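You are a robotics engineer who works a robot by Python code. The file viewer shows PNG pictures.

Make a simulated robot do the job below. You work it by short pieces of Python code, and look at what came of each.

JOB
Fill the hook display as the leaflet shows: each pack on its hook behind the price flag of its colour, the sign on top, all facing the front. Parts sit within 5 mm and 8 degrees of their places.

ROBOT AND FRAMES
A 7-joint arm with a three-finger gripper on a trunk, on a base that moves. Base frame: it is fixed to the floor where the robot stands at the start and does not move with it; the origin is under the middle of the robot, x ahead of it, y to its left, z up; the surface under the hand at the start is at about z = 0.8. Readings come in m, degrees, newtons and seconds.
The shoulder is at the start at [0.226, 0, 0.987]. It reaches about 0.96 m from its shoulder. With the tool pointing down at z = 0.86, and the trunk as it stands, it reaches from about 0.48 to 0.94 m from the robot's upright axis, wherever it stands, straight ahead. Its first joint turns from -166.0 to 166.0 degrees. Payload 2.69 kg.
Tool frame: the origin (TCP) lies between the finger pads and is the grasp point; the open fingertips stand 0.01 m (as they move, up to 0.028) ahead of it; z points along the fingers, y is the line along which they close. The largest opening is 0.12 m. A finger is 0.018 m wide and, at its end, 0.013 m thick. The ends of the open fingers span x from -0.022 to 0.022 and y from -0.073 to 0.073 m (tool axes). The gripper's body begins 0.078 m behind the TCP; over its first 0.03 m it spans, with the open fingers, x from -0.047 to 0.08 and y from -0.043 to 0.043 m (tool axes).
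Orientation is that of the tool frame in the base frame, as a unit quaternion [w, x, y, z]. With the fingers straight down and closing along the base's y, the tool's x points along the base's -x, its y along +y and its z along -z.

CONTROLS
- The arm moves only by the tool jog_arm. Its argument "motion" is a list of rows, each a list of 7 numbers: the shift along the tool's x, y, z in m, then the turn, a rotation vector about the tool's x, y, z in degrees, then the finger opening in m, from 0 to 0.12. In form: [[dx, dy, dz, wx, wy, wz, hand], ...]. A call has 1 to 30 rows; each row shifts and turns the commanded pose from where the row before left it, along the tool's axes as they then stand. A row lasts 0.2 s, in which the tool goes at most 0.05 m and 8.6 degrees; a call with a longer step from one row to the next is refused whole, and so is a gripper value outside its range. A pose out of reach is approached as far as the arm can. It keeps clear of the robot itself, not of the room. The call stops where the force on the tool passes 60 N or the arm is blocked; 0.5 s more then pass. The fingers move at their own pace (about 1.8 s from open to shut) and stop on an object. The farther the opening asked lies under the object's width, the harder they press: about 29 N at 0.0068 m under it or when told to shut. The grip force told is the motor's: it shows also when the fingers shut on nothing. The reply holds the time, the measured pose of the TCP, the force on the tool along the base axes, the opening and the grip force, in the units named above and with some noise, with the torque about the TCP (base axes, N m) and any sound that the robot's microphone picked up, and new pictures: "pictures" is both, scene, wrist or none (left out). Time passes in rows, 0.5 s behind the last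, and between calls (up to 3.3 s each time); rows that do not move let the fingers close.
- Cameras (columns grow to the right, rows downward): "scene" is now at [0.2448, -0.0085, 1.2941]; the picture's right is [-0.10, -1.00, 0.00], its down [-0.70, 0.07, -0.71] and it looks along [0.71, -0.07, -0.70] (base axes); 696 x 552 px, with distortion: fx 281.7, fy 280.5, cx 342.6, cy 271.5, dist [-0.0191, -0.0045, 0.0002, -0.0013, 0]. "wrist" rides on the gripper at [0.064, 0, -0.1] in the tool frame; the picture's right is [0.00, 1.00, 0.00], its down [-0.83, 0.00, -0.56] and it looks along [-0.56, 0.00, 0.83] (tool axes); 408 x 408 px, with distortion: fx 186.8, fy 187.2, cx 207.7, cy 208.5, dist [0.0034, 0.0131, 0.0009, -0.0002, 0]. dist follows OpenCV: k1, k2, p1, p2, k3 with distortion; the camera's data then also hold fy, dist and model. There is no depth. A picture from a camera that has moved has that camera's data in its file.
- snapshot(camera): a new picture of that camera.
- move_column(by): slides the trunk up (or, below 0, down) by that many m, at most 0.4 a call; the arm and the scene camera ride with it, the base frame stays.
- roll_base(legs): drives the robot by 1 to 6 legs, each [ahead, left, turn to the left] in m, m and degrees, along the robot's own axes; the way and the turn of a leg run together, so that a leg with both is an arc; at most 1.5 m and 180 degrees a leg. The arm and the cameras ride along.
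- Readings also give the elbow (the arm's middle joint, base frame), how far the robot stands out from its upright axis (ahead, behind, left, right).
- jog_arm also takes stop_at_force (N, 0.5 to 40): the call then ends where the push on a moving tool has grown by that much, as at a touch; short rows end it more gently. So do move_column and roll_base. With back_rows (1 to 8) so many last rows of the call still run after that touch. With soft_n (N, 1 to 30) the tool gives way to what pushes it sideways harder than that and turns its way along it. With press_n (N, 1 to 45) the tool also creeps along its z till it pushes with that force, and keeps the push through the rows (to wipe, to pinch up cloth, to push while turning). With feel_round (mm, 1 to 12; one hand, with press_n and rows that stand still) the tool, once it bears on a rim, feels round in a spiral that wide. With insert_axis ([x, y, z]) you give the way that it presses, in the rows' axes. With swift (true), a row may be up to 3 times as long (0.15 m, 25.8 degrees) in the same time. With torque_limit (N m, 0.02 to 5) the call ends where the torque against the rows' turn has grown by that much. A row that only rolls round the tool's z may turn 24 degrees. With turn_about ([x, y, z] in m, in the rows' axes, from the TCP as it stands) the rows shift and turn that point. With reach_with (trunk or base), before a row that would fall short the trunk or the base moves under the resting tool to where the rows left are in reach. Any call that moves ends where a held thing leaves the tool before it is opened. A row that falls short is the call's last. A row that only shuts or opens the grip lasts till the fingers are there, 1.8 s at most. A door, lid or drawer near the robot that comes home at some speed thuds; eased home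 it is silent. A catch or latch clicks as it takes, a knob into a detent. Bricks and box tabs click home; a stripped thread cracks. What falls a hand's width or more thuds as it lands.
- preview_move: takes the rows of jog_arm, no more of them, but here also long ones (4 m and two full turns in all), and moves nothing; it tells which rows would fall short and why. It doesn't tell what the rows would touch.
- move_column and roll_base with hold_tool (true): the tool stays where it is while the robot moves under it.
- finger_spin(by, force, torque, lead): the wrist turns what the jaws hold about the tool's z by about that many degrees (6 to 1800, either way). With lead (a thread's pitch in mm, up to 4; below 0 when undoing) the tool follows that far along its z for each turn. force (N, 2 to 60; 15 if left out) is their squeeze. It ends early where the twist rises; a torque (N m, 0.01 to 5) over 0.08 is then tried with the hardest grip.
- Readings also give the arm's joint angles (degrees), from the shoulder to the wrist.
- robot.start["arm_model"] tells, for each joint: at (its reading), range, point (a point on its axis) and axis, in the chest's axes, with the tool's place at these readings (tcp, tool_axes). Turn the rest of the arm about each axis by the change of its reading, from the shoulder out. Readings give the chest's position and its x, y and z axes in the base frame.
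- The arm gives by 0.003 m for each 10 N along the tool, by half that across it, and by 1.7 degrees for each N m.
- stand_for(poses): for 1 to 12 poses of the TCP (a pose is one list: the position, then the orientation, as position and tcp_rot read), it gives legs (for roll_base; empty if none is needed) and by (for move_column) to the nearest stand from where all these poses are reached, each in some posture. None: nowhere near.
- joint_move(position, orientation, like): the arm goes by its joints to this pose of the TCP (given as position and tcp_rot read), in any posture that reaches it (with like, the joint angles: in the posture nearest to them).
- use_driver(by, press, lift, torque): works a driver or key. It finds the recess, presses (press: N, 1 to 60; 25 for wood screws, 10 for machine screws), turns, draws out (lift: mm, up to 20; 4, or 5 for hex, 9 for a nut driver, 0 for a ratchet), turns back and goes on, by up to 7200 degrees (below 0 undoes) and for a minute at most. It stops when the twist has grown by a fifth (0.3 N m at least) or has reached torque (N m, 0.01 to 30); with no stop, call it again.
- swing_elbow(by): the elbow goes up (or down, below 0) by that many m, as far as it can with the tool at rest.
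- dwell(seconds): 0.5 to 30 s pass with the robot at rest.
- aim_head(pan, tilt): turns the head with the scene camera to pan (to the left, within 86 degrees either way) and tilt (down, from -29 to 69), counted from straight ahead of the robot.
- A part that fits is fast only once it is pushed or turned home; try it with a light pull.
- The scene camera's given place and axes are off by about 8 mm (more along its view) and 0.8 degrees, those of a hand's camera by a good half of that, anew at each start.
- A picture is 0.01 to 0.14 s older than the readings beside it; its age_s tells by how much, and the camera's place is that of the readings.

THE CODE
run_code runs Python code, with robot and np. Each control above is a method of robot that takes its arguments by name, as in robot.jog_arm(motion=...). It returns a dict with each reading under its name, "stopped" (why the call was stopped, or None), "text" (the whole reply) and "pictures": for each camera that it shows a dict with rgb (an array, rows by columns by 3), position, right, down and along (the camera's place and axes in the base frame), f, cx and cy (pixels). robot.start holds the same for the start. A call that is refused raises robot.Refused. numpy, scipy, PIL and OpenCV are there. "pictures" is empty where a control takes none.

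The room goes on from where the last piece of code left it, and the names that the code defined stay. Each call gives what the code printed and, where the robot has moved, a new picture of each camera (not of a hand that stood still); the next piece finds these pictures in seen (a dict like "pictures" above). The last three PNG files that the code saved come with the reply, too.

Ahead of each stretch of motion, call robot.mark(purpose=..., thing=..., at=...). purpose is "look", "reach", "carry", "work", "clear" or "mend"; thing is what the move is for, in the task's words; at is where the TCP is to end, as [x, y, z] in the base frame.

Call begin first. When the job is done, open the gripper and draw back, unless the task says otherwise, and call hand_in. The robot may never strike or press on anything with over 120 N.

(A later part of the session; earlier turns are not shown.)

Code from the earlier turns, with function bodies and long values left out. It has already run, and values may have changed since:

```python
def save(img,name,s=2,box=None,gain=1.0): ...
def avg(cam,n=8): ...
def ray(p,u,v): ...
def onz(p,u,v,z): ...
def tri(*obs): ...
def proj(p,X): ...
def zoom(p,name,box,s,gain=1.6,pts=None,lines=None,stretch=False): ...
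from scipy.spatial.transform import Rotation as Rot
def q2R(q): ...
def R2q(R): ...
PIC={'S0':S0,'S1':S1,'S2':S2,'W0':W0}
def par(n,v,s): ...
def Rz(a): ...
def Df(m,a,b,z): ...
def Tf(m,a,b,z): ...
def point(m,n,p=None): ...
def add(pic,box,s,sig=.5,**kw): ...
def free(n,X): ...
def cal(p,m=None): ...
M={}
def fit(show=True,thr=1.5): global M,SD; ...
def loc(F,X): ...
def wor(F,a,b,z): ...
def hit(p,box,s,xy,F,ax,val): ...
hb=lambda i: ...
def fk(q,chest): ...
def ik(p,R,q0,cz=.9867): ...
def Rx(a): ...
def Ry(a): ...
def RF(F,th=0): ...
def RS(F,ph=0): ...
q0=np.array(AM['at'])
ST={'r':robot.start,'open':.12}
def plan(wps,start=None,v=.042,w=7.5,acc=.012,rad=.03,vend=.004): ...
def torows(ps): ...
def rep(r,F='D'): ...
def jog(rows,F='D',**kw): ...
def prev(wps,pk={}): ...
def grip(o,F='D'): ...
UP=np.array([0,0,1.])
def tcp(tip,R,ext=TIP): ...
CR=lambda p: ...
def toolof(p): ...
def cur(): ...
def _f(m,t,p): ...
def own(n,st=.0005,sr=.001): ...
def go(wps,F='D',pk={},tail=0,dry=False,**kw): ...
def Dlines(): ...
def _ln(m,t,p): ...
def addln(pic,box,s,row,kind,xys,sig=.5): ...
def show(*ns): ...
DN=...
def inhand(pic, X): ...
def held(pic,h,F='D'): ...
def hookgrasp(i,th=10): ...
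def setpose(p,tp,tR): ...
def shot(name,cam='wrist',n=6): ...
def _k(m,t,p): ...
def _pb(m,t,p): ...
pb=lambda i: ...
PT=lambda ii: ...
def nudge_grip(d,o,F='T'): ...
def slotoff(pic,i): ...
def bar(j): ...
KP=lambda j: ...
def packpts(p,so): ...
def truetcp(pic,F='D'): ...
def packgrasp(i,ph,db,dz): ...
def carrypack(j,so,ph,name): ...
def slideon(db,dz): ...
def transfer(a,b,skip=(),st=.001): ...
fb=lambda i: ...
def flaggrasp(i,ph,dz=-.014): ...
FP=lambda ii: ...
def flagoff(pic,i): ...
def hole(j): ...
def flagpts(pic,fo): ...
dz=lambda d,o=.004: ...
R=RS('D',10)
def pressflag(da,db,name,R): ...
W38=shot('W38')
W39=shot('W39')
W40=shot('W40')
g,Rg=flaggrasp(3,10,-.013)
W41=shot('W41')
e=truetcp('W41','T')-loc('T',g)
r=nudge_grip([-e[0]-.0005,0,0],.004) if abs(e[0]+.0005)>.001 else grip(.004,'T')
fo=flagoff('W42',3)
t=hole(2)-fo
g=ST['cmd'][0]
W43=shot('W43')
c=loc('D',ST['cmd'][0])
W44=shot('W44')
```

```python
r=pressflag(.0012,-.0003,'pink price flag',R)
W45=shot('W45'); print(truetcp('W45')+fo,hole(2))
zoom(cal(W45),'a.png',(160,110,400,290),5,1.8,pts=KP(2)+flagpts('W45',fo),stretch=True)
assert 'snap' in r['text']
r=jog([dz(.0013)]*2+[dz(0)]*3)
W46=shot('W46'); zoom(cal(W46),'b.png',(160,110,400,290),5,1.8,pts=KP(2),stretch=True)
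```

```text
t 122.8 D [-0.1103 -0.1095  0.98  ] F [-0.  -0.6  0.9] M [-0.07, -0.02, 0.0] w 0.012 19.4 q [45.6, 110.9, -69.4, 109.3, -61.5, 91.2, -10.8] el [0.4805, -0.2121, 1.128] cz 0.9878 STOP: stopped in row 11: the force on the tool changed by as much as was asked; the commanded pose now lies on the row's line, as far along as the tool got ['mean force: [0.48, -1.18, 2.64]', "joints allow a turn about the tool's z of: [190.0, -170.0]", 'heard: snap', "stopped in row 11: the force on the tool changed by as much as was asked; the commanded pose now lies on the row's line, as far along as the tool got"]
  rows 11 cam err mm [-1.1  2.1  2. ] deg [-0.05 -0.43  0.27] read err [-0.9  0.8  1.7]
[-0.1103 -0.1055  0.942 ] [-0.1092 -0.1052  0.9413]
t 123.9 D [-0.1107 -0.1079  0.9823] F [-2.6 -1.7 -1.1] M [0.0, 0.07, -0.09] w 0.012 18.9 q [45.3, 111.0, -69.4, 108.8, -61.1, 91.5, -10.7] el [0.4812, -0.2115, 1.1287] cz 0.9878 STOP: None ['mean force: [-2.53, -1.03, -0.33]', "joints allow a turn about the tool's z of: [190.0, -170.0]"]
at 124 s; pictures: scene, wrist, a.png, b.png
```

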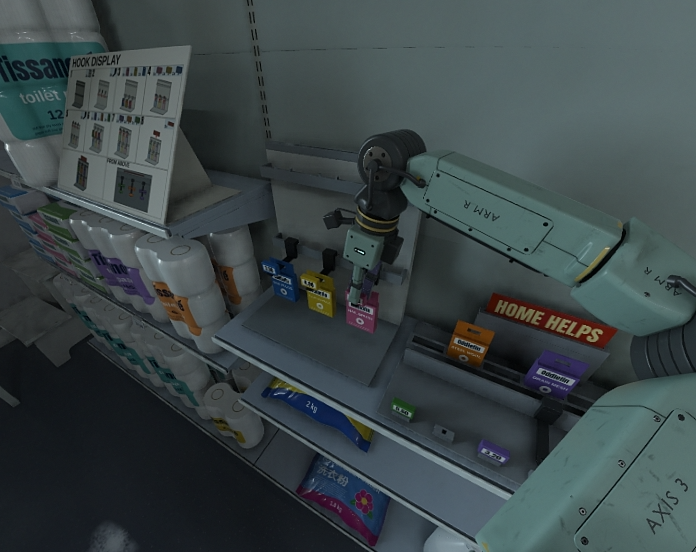

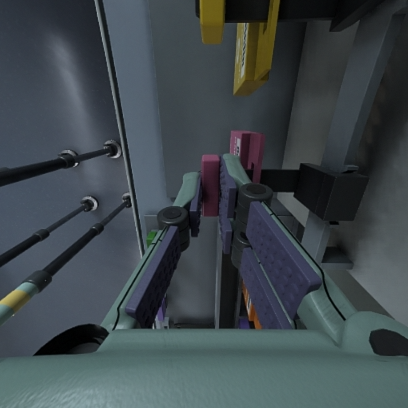

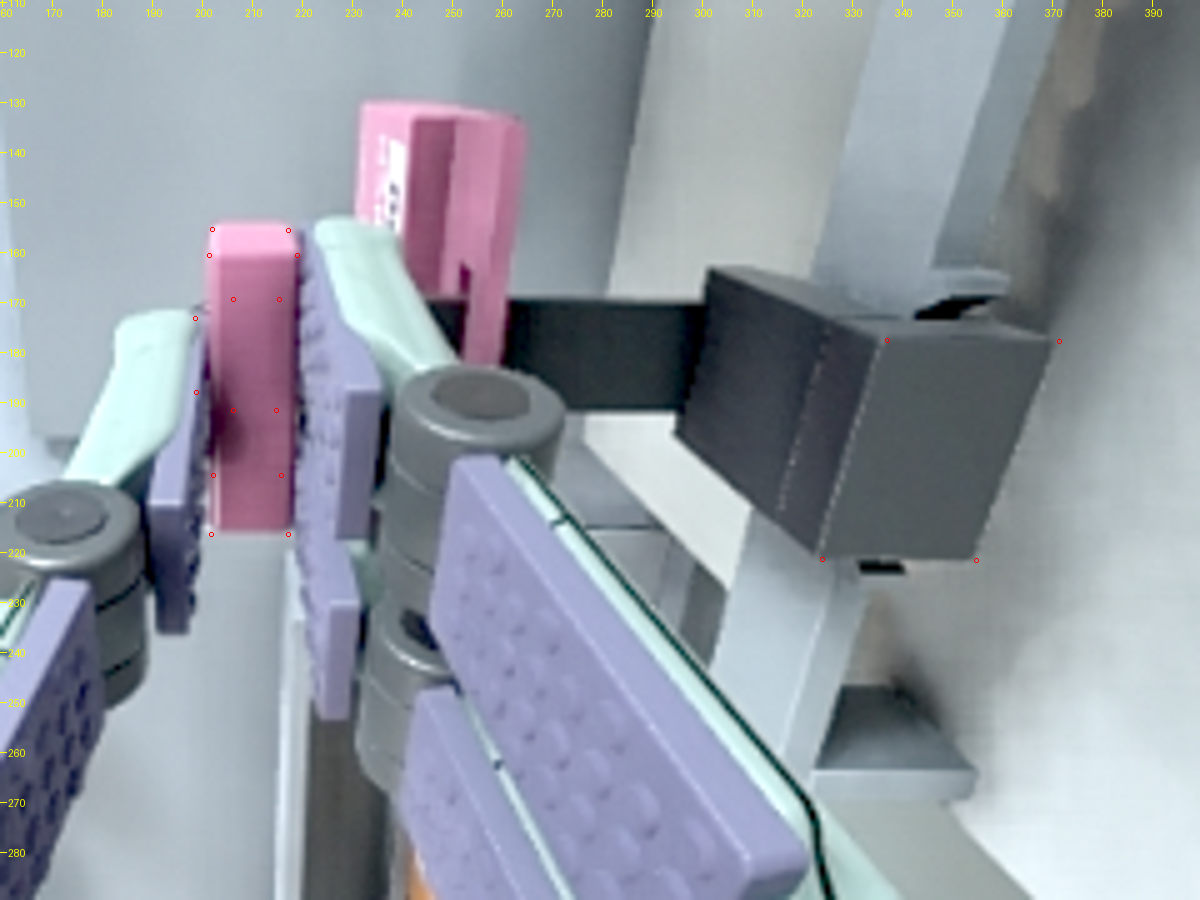

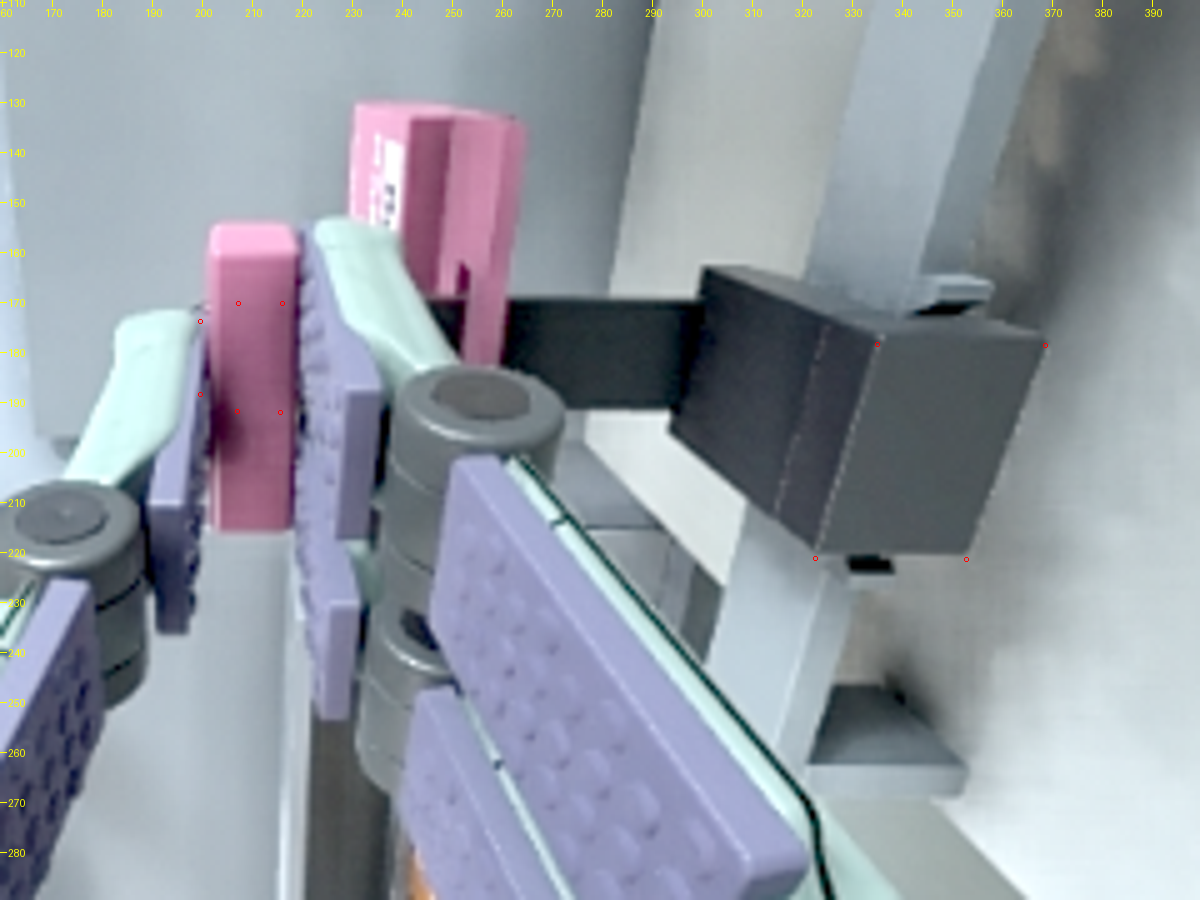

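```python
for th in(12,14,16):
    print(th,[ik(wor('D',-.092+da,b,z),RF('D',th),q0,1.0365)[:2] for da,b,z in((0,.105,1.165),(-.02,.105,1.17),(-.05,0,1.17))])
c=loc('D',ST['cmd'][0])
robot.mark(purpose='clear',thing='pink price flag',at=wor('D',*(c+[0,0,.026])).tolist())
r=jog([dz(-.001),dz(-.001),dz(0),dz(0,.024)]); c[2]+=.0003; ST['cmd']=(wor('D',*c),R)
W47=shot('W47'); zoom(cal(W47),'a.png',(160,0,400,290),4,1.8,pts=KP(2),stretch=True)
def hookgrasp(i,th=10):
    R=RF('T',th); return tcp(wor('T',-.0455,hb(i),M['Bz']-.0058),R,.0288),R
g,Rg=hookgrasp(3,14); print(loc('T',g))
robot.mark(purpose='reach',thing='fourth hook',at=g.tolist())
go([dict(p=wor('D',c[0],c[1],c[2]+.026),v=.01,rad=.006),dict(p=wor('D',-.125,-.17,1.01),R=Rz(np.radians(12))@R,rad=.05,o=.036),dict(p=g+UP*.075,R=Rg,rad=.04),dict(p=g,v=.015)],'T')
W48=shot('W48'); S11=shot('S11','scene')
HP=lambda i:[point(M,f'hole_{i}')]+[point(M,f'head_{i}_{c}') for c in('fl','fr','bl','br','dl','dr')]
zoom(cal(W48),'b.png',(130,100,290,310),6,1.5,stretch=True,pts=HP(3))
zoom(cal(S11),'c.png',(240,220,420,350),7,1.6,stretch=True)
```

```text
12 [(array([  -5.,  122.,  -77.,   61.,  -79.,  113., -102.]), 0.0), (array([ -4., 122., -76.,  64., -77., 113., -99.]), 0.0), (array([ 17., 122., -64.,  88., -69., 113., -91.]), 0.0)]
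14 [(array([  -4.,  122.,  -77.,   63.,  -81.,  112., -101.]), 0.0), (array([ -4., 122., -76.,  66., -79., 113., -98.]), 0.0), (array([ 17., 122., -64.,  89., -70., 113., -91.]), 0.0)]
16 [(array([  -4.,  121.,  -76.,   65.,  -82.,  112., -100.]), 0.0), (array([ -3., 122., -75.,  68., -81., 113., -97.]), 0.0), (array([ 17., 122., -64.,  90., -72., 113., -90.]), 0.0)]
t 125.2 D [-0.1105 -0.1073  0.9793] F [-0.7  0.3  0.8] M [0.04, 0.0, -0.01] w 0.0244 0.2 q [45.6, 110.9, -69.4, 109.5, -61.6, 91.1, -10.7] el [0.4835, -0.2128, 1.1292] cz 0.9878 STOP: None ['mean force: [-0.26, 0.26, 0.66]', "joints allow a turn about the tool's z of: [190.0, -170.0]"]
[-0.0525 -0.037   0.8396]
t 130.0 T [-0.0514 -0.0343  0.8404] F [-0.1 -0.3 -0.4] M [0.0, 0.01, 0.01] w 0.0366 0.0 q [104.6, 88.7, -74.0, 137.4, -88.7, 91.0, -138.7] el [0.1698, -0.3569, 0.9893] cz 0.9876 STOP: None ["joints allow a turn about the tool's z of: [310.0, -30.0]"]
  rows 22 cam err mm [-0.2  2.8  0.2] deg [-0.11 -0.56  0.52] read err [1.1 2.7 0.8]
at 130 s; pictures: scene, wrist, a.png, b.png, c.png
```

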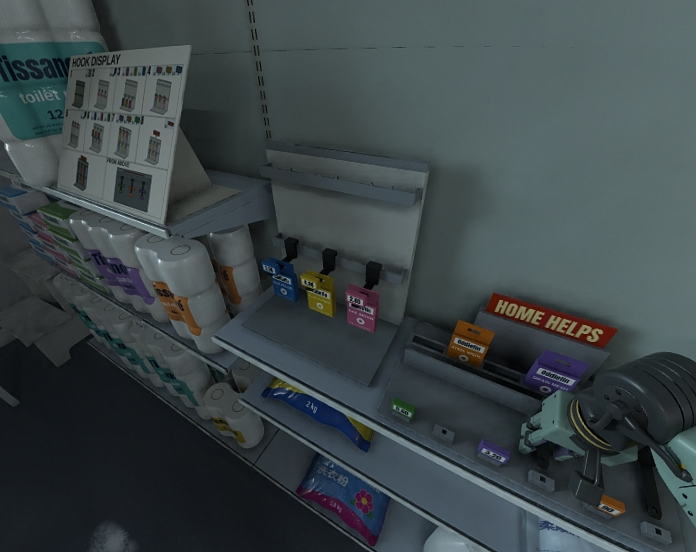

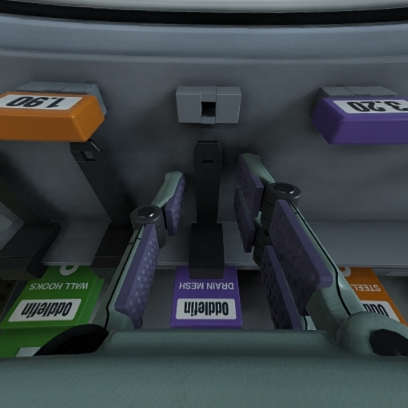

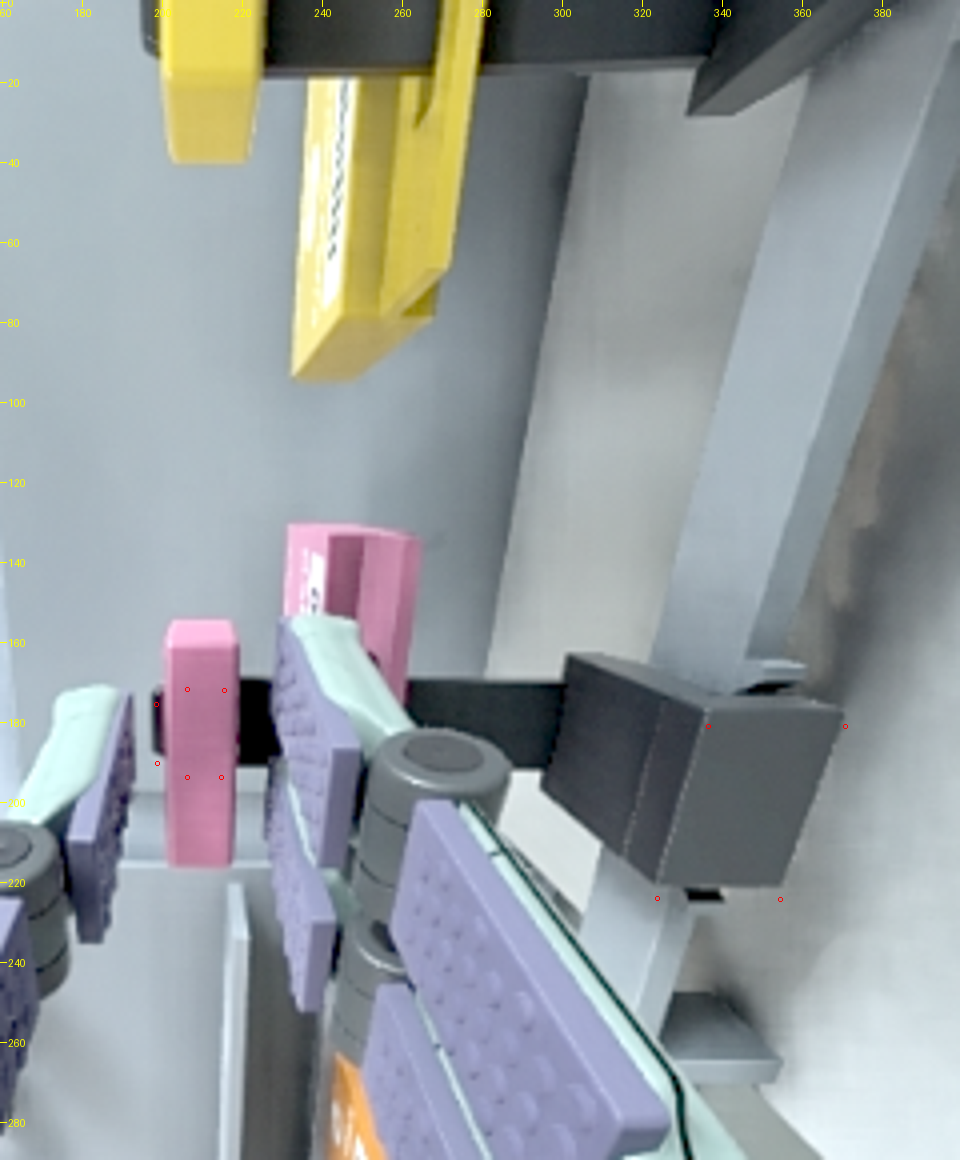

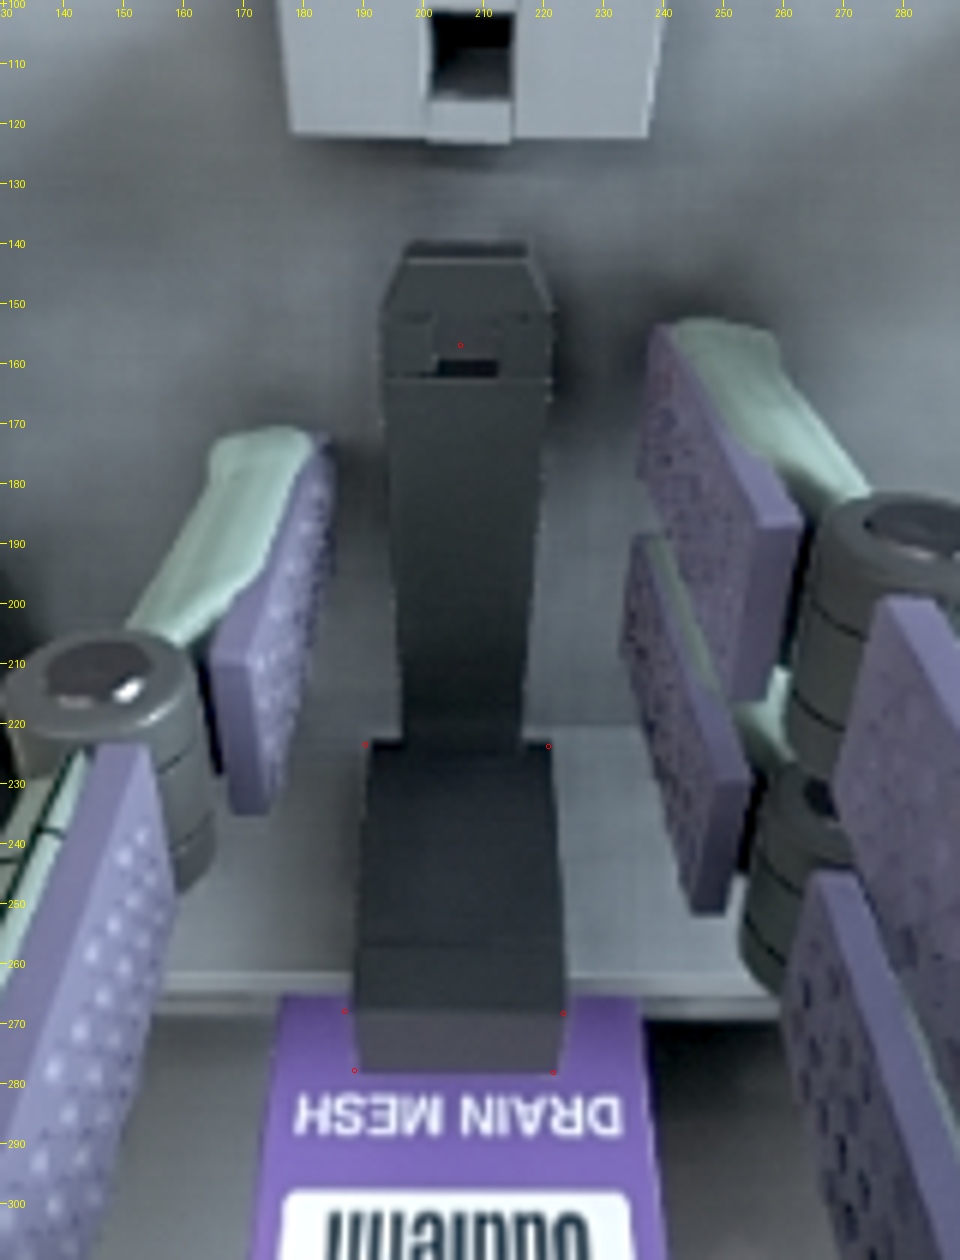

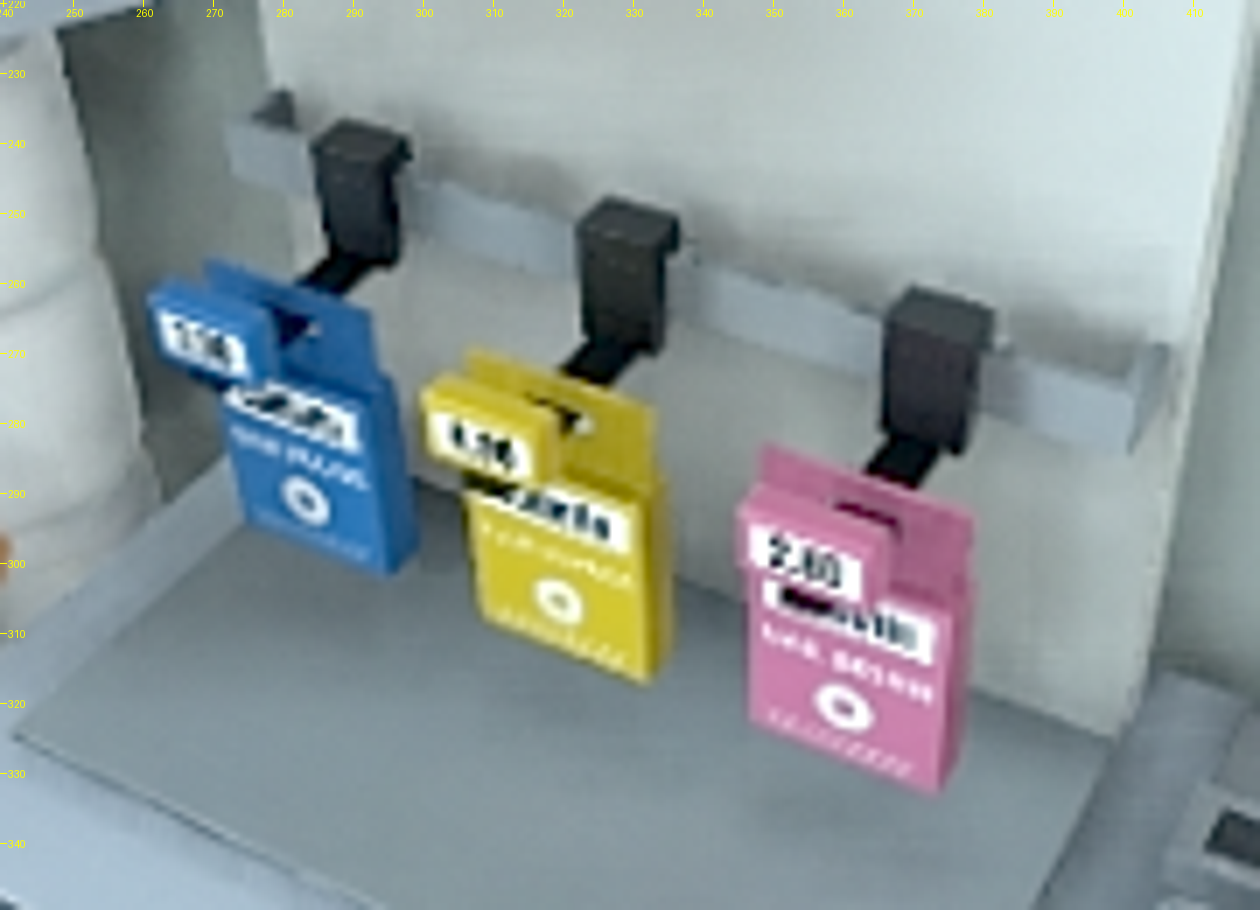

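```python
def resync(pic,dp=(0,0,0),k=.8):
    p,Rc=ST['cmd']; e1=Rot.from_matrix(Rc.T@PIC[pic]['tR']).as_rotvec(); e2=Rot.from_matrix(Rc.T@q2R(ST['r']['tcp_rot'])).as_rotvec()
    print('resync deg',np.degrees(e1).round(2),np.degrees(e2).round(2))
    ST['cmd']=(p+Rz(M['Dyaw'])@np.array(dp,float),Rc@Rot.from_rotvec(k*(e1+e2)/2).as_matrix())
resync('W48',(.0005,.0015,.0003))
r=nudge_grip([0,-.0015,-.0005],.008); assert .016<r['gripper_width']<.02
W49=shot('W49'); zoom(cal(W49),'a.png',(160,130,270,290),7,1.5,stretch=True,pts=HP(3))
ho=np.array([.0115,0,M['Hz']-.0093])-truetcp('W49','T')*[1,0,1]; Rg=W49['tR']
def seat(j): return np.array([M['Ra']+M['Rt']/2,(1-j%3)*M['Sp'],M[f'Rz{j//3}']])
sl_=seat(3)-ho; print(ho,sl_)
robot.mark(purpose='carry',thing='fourth hook',at=wor('D',*sl_).tolist())
z0=r['chest position'][2]; by=r['trunk travel left (down, up)'][1]-.001
r=robot.move_column(by=by); ST['r']=r; rep(r,'T'); print(r['trunk travel left (down, up)'])
ST['cmd']=(ST['cmd'][0]+UP*(r['chest position'][2]-z0),ST['cmd'][1]); print(loc('T',ST['cmd'][0]))
RH=RF('D',14)
wps=[dict(p=ST['cmd'][0]+UP*.05,rad=.04),dict(p=wor('D',-.135,-.17,1.16),R=RH,rad=.1),dict(p=wor('D',*(sl_+[-.03,0,.034])),rad=.02),dict(p=wor('D',*(sl_+[-.005,0,.028])),v=.012)]
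go(wps,dry=True)
```

```text
resync deg [ 0.03 -0.48 -0.27] [-0.   -0.52 -0.21]
t 130.8 T [-0.0506 -0.0361  0.8391] F [ 0.4 -0.2 -0.2] M [0.01, 0.01, 0.04] w 0.0181 24.9 q [104.6, 88.6, -74.1, 137.3, -88.8, 90.9, -138.8] el [0.1669, -0.3563, 0.9879] cz 0.9876 STOP: None ["joints allow a turn about the tool's z of: [310.0, -30.0]"]
[0.0623 0.     0.009 ] [-0.0904  0.1049  1.1344]
t 132.0 T [-0.052  -0.0356  0.8874] F [-0.9  0.2 -0.6] M [-0.01, 0.0, -0.02] w 0.0181 23.9 q [104.7, 88.4, -74.3, 137.3, -89.0, 90.9, -138.9] el [0.1647, -0.3562, 1.0358] cz 1.036 STOP: None []
[-0.613, 0.001]
[-0.052  -0.0369  0.8878]
21 every row is in reach
at 132 s; pictures: scene, wrist, a.png
```

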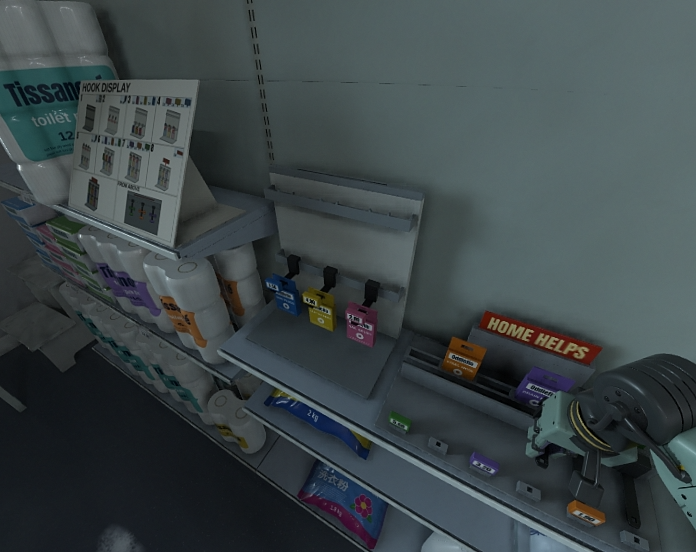

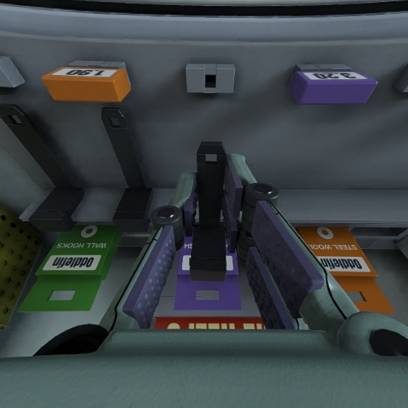

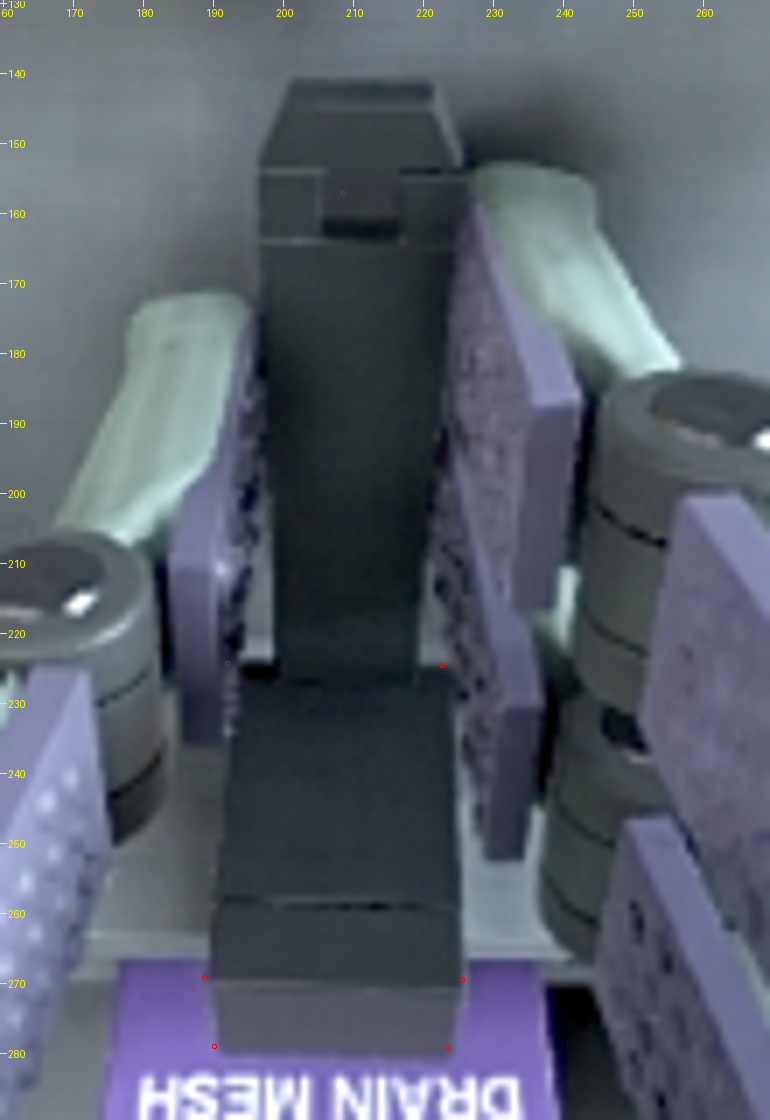

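```python
go(wps)
W50=shot('W50'); print(truetcp('W50')+ho,seat(3))
def hookpts(pic,ho):
    c=truetcp(pic)+ho+[-.0115,0,.0093]
    return [wor('D',*(c+[a,b,z])) for b in(-M['Hw'],M['Hw']) for a,z in((0,0),(M['Hd'],0),(0,M['Hzb']-M['Hz']))]+[wor('D',*(c+[M['Ha'],0,M['Bz']-M['Hz']]))]
zoom(cal(W50),'b.png',(0,60,300,300),5,1.3,lines=Dlines(),pts=hookpts('W50',ho),stretch=True)
zoom(cal(W50),'a.png',(0,200,300,290),5,1.3,stretch=True)
```

```text
t 136.7 D [-0.0952  0.1062  1.1623] F [-0.   0.3  0.4] M [0.0, 0.0, -0.01] w 0.0181 24.6 q [-3.9, 122.8, -79.0, 63.8, -78.2, 110.8, -100.3] el [0.5189, 0.0562, 1.2375] cz 1.0359 STOP: None ["joints allow a turn about the tool's z of: [270.0, -70.0]"]
  rows 21 cam err mm [-0.   1.2 -1.9] deg [-0.24 -0.03  0.24] read err [ 0.2  1.4 -0.1]
[-0.0327  0.1062  1.1708] [-0.0281  0.1049  1.1433]
at 137 s; pictures: scene, wrist, b.png, a.png
```

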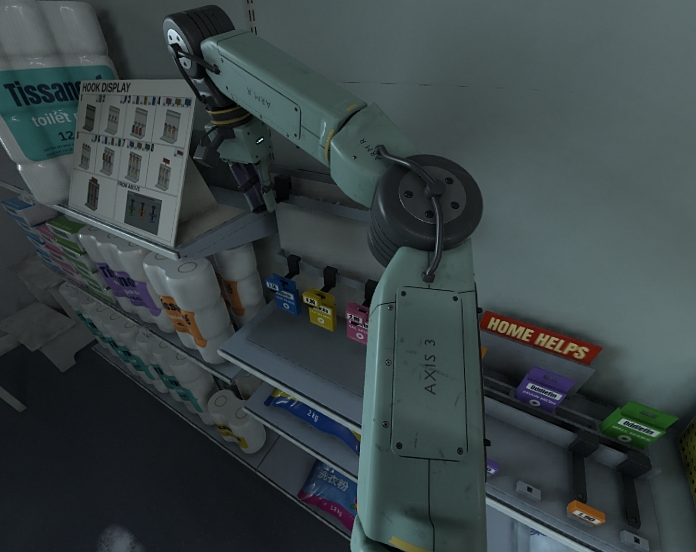

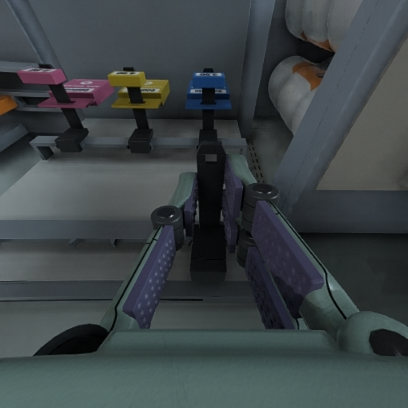

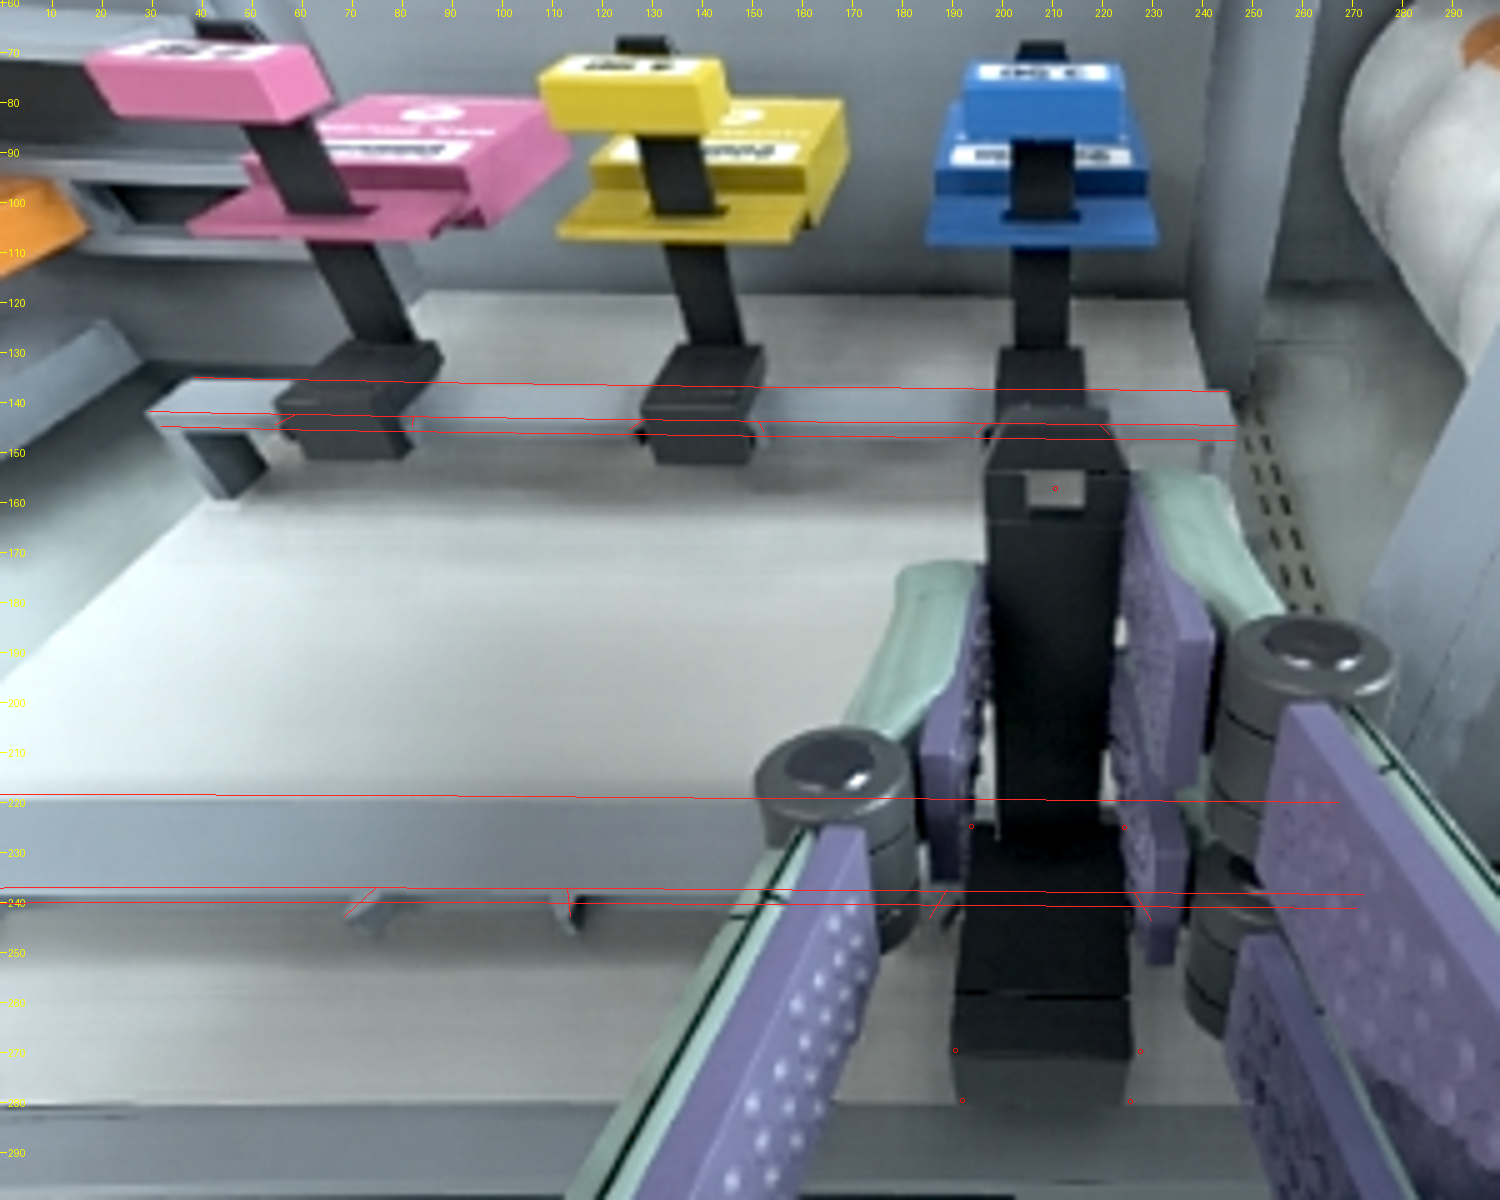

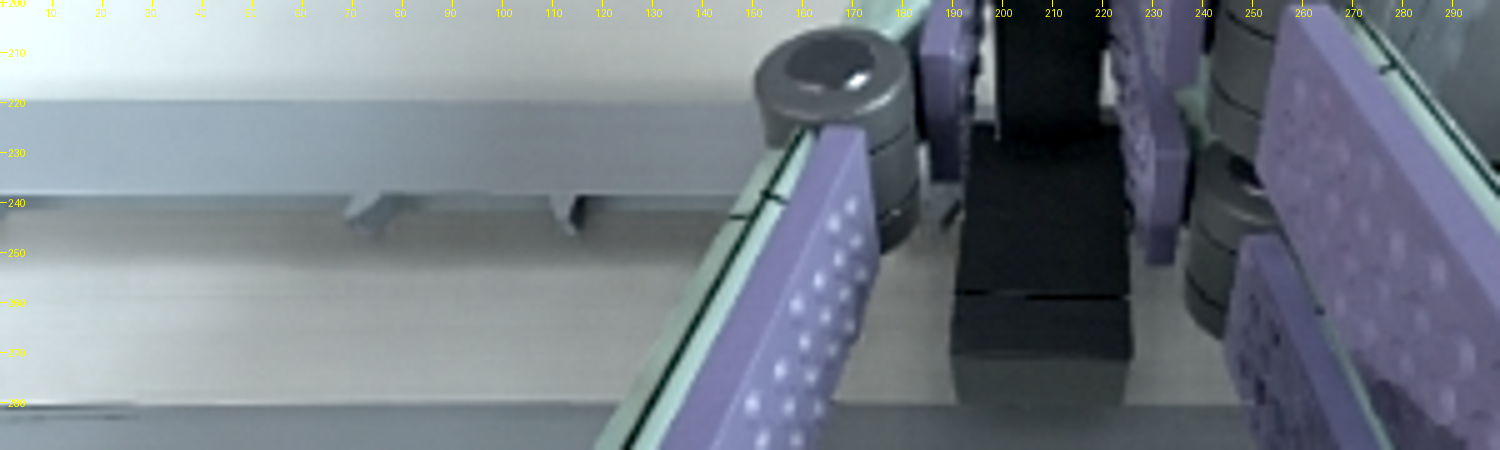

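```python
own('W50',.001,.0012)
add('W50',(0,60),5,rail_0_tr=(146,412),rail_0_br=(191,378),rail_0_bl=(1229,391),board_r=(428,291),board_l=(1186,299),brk_0_tr=(217,499))
add('W50',(0,200),5,rib_1_1_r=(372,193),rib_1_1_l=(562,194))
addln('W50',(0,200),5,1,'b',[(50,99),(720,101)]); addln('W50',(0,200),5,1,'t',[(100,194),(680,194)]); addln('W50',(0,200),5,1,'k',[(100,209),(680,210)])
fit(False,2.7); show(*DN)
x=truetcp('W50')+ho+[.0003,-.001,0]; d=seat(3)-x; print(x,seat(3),d)
def seathook(d,name):
    c=loc('D',ST['cmd'][0]); e=c+d
    return go([dict(p=wor('D',e[0]+.0004,e[1],e[2]+.020),rad=.002),dict(p=wor('D',e[0],e[1],e[2]-.001))],pk=dict(v=.0035,vend=.002),stop_at_force=4,tail=2)
r=seathook(d,'fourth hook')
W51=shot('W51'); print(truetcp('W51')+ho,seat(3))
zoom(cal(W51),'b.png',(60,130,300,330),6,1.3,lines=Dlines()[9:],stretch=True)
```

```text
rms 0.4642040949194109
   W0 fin_S_bm [2.1 2.4]
{'Dx': 0.7629, 'Dy': 0.236, 'Dyaw': -0.1538, 'Ra': -0.0307, 'Rt': 0.0053, 'Rz0': 0.9733, 'Rz1': 1.1435, 'Sp': 0.1048, 'Rr': 0.0174, 'Tx': 0.5944, 'Ty': -0.1732, 'Tyaw': -0.1551, 'Hz': 0.8575, 'Bz': 0.8173, 'Pa': 0.0691, 'Pz': 0.9164, 'Psz': 0.9012, 'Fz': 0.8399, 'ft40': 0.029, 'wt0': -0.0022, 'wt1': -0.0003, 'wt2': 0.0054}
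[-0.0322  0.1054  1.1699] [-0.028   0.1048  1.1435] [ 0.0042 -0.0006 -0.0264]
t 137.9 D [-0.0911  0.1041  1.1581] F [-1.8 -0.4 -0.4] M [-0.02, 0.01, 0.03] w 0.0181 23.8 q [-3.4, 122.5, -79.0, 64.2, -78.3, 110.5, -100.5] el [0.5248, 0.0524, 1.237] cz 1.0359 STOP: stopped in row 4: the force on the tool changed by as much as was asked; the commanded pose now lies on the row's line, as far along as the tool got ["joints allow a turn about the tool's z of: [270.0, -70.0]", "stopped in row 4: the force on the tool changed by as much as was asked; the commanded pose now lies on the row's line, as far along as the tool got"]
  rows 11 cam err mm [-0.7  0.2 21.2] deg [-0.19 -0.02  0.27] read err [ 0.1 -0.1 23.1]
[-0.0288  0.1042  1.1666] [-0.028   0.1048  1.1435]
at 138 s; pictures: scene, wrist, b.png
```

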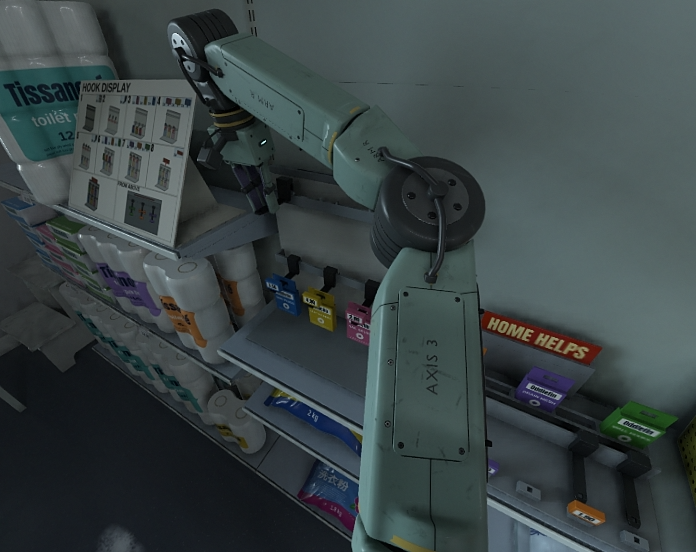

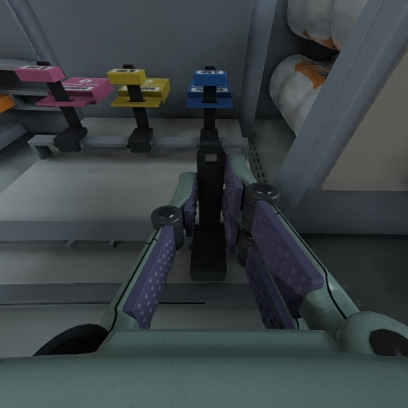

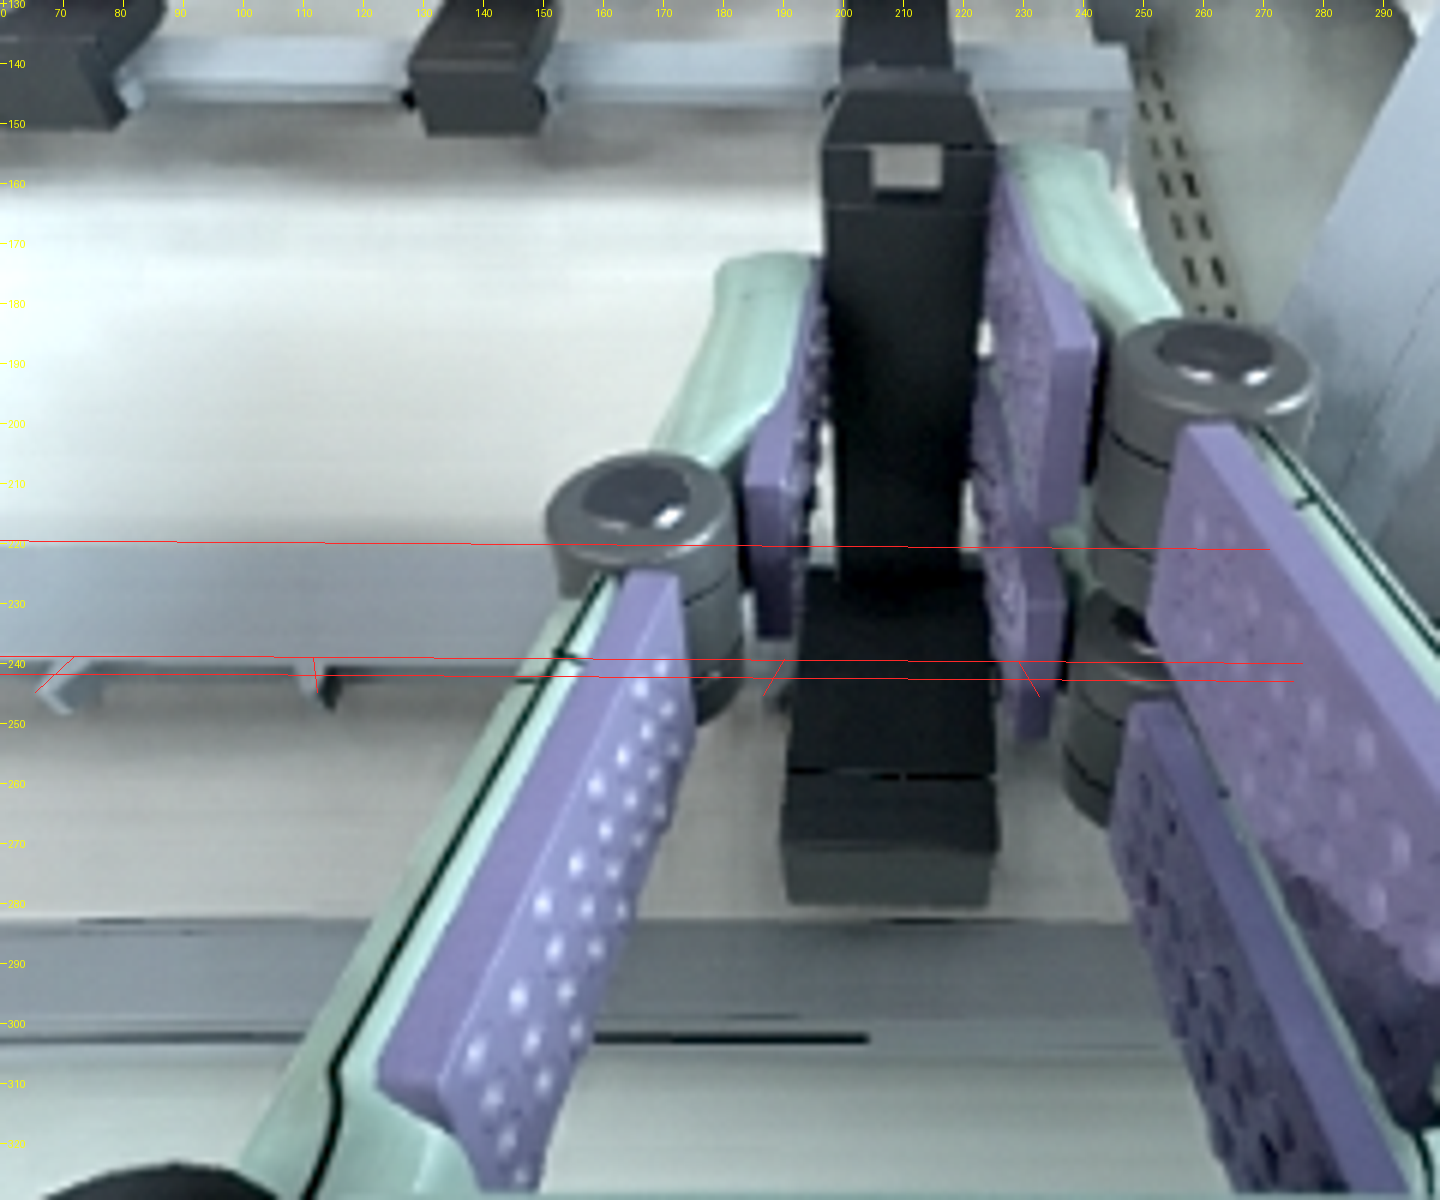

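```python
c=loc('D',ST['cmd'][0])
r=go([dict(p=wor('D',c[0]-.0005,c[1]+.0008,c[2]-.004),rad=.001),dict(p=wor('D',c[0]-.0005,c[1]+.001,1.1345))],pk=dict(v=.0035,vend=.002),stop_at_force=5,tail=2)
W52=shot('W52'); print(truetcp('W52')+ho,seat(3))
zoom(cal(W52),'b.png',(60,130,300,335),6,1.3,lines=Dlines()[9:],stretch=True)
```

```text
t 139.9 D [-0.0914  0.1056  1.1343] F [-0.3  1.3  3.2] M [-0.07, -0.22, 0.04] w 0.0181 24.1 q [-1.9, 120.9, -79.3, 68.4, -78.8, 108.4, -98.2] el [0.5319, 0.0461, 1.2268] cz 1.036 STOP: None ['mean force: [-0.36, 0.29, 3.52]', "joints allow a turn about the tool's z of: [270.0, -70.0]"]
  rows 9 cam err mm [-1.   0.4 -0.5] deg [-0.22 -0.43  0.22] read err [ 0.2  0.5 -0.2]
[-0.0292  0.1056  1.1433] [-0.028   0.1048  1.1435]
at 140 s; pictures: scene, wrist, b.png
```

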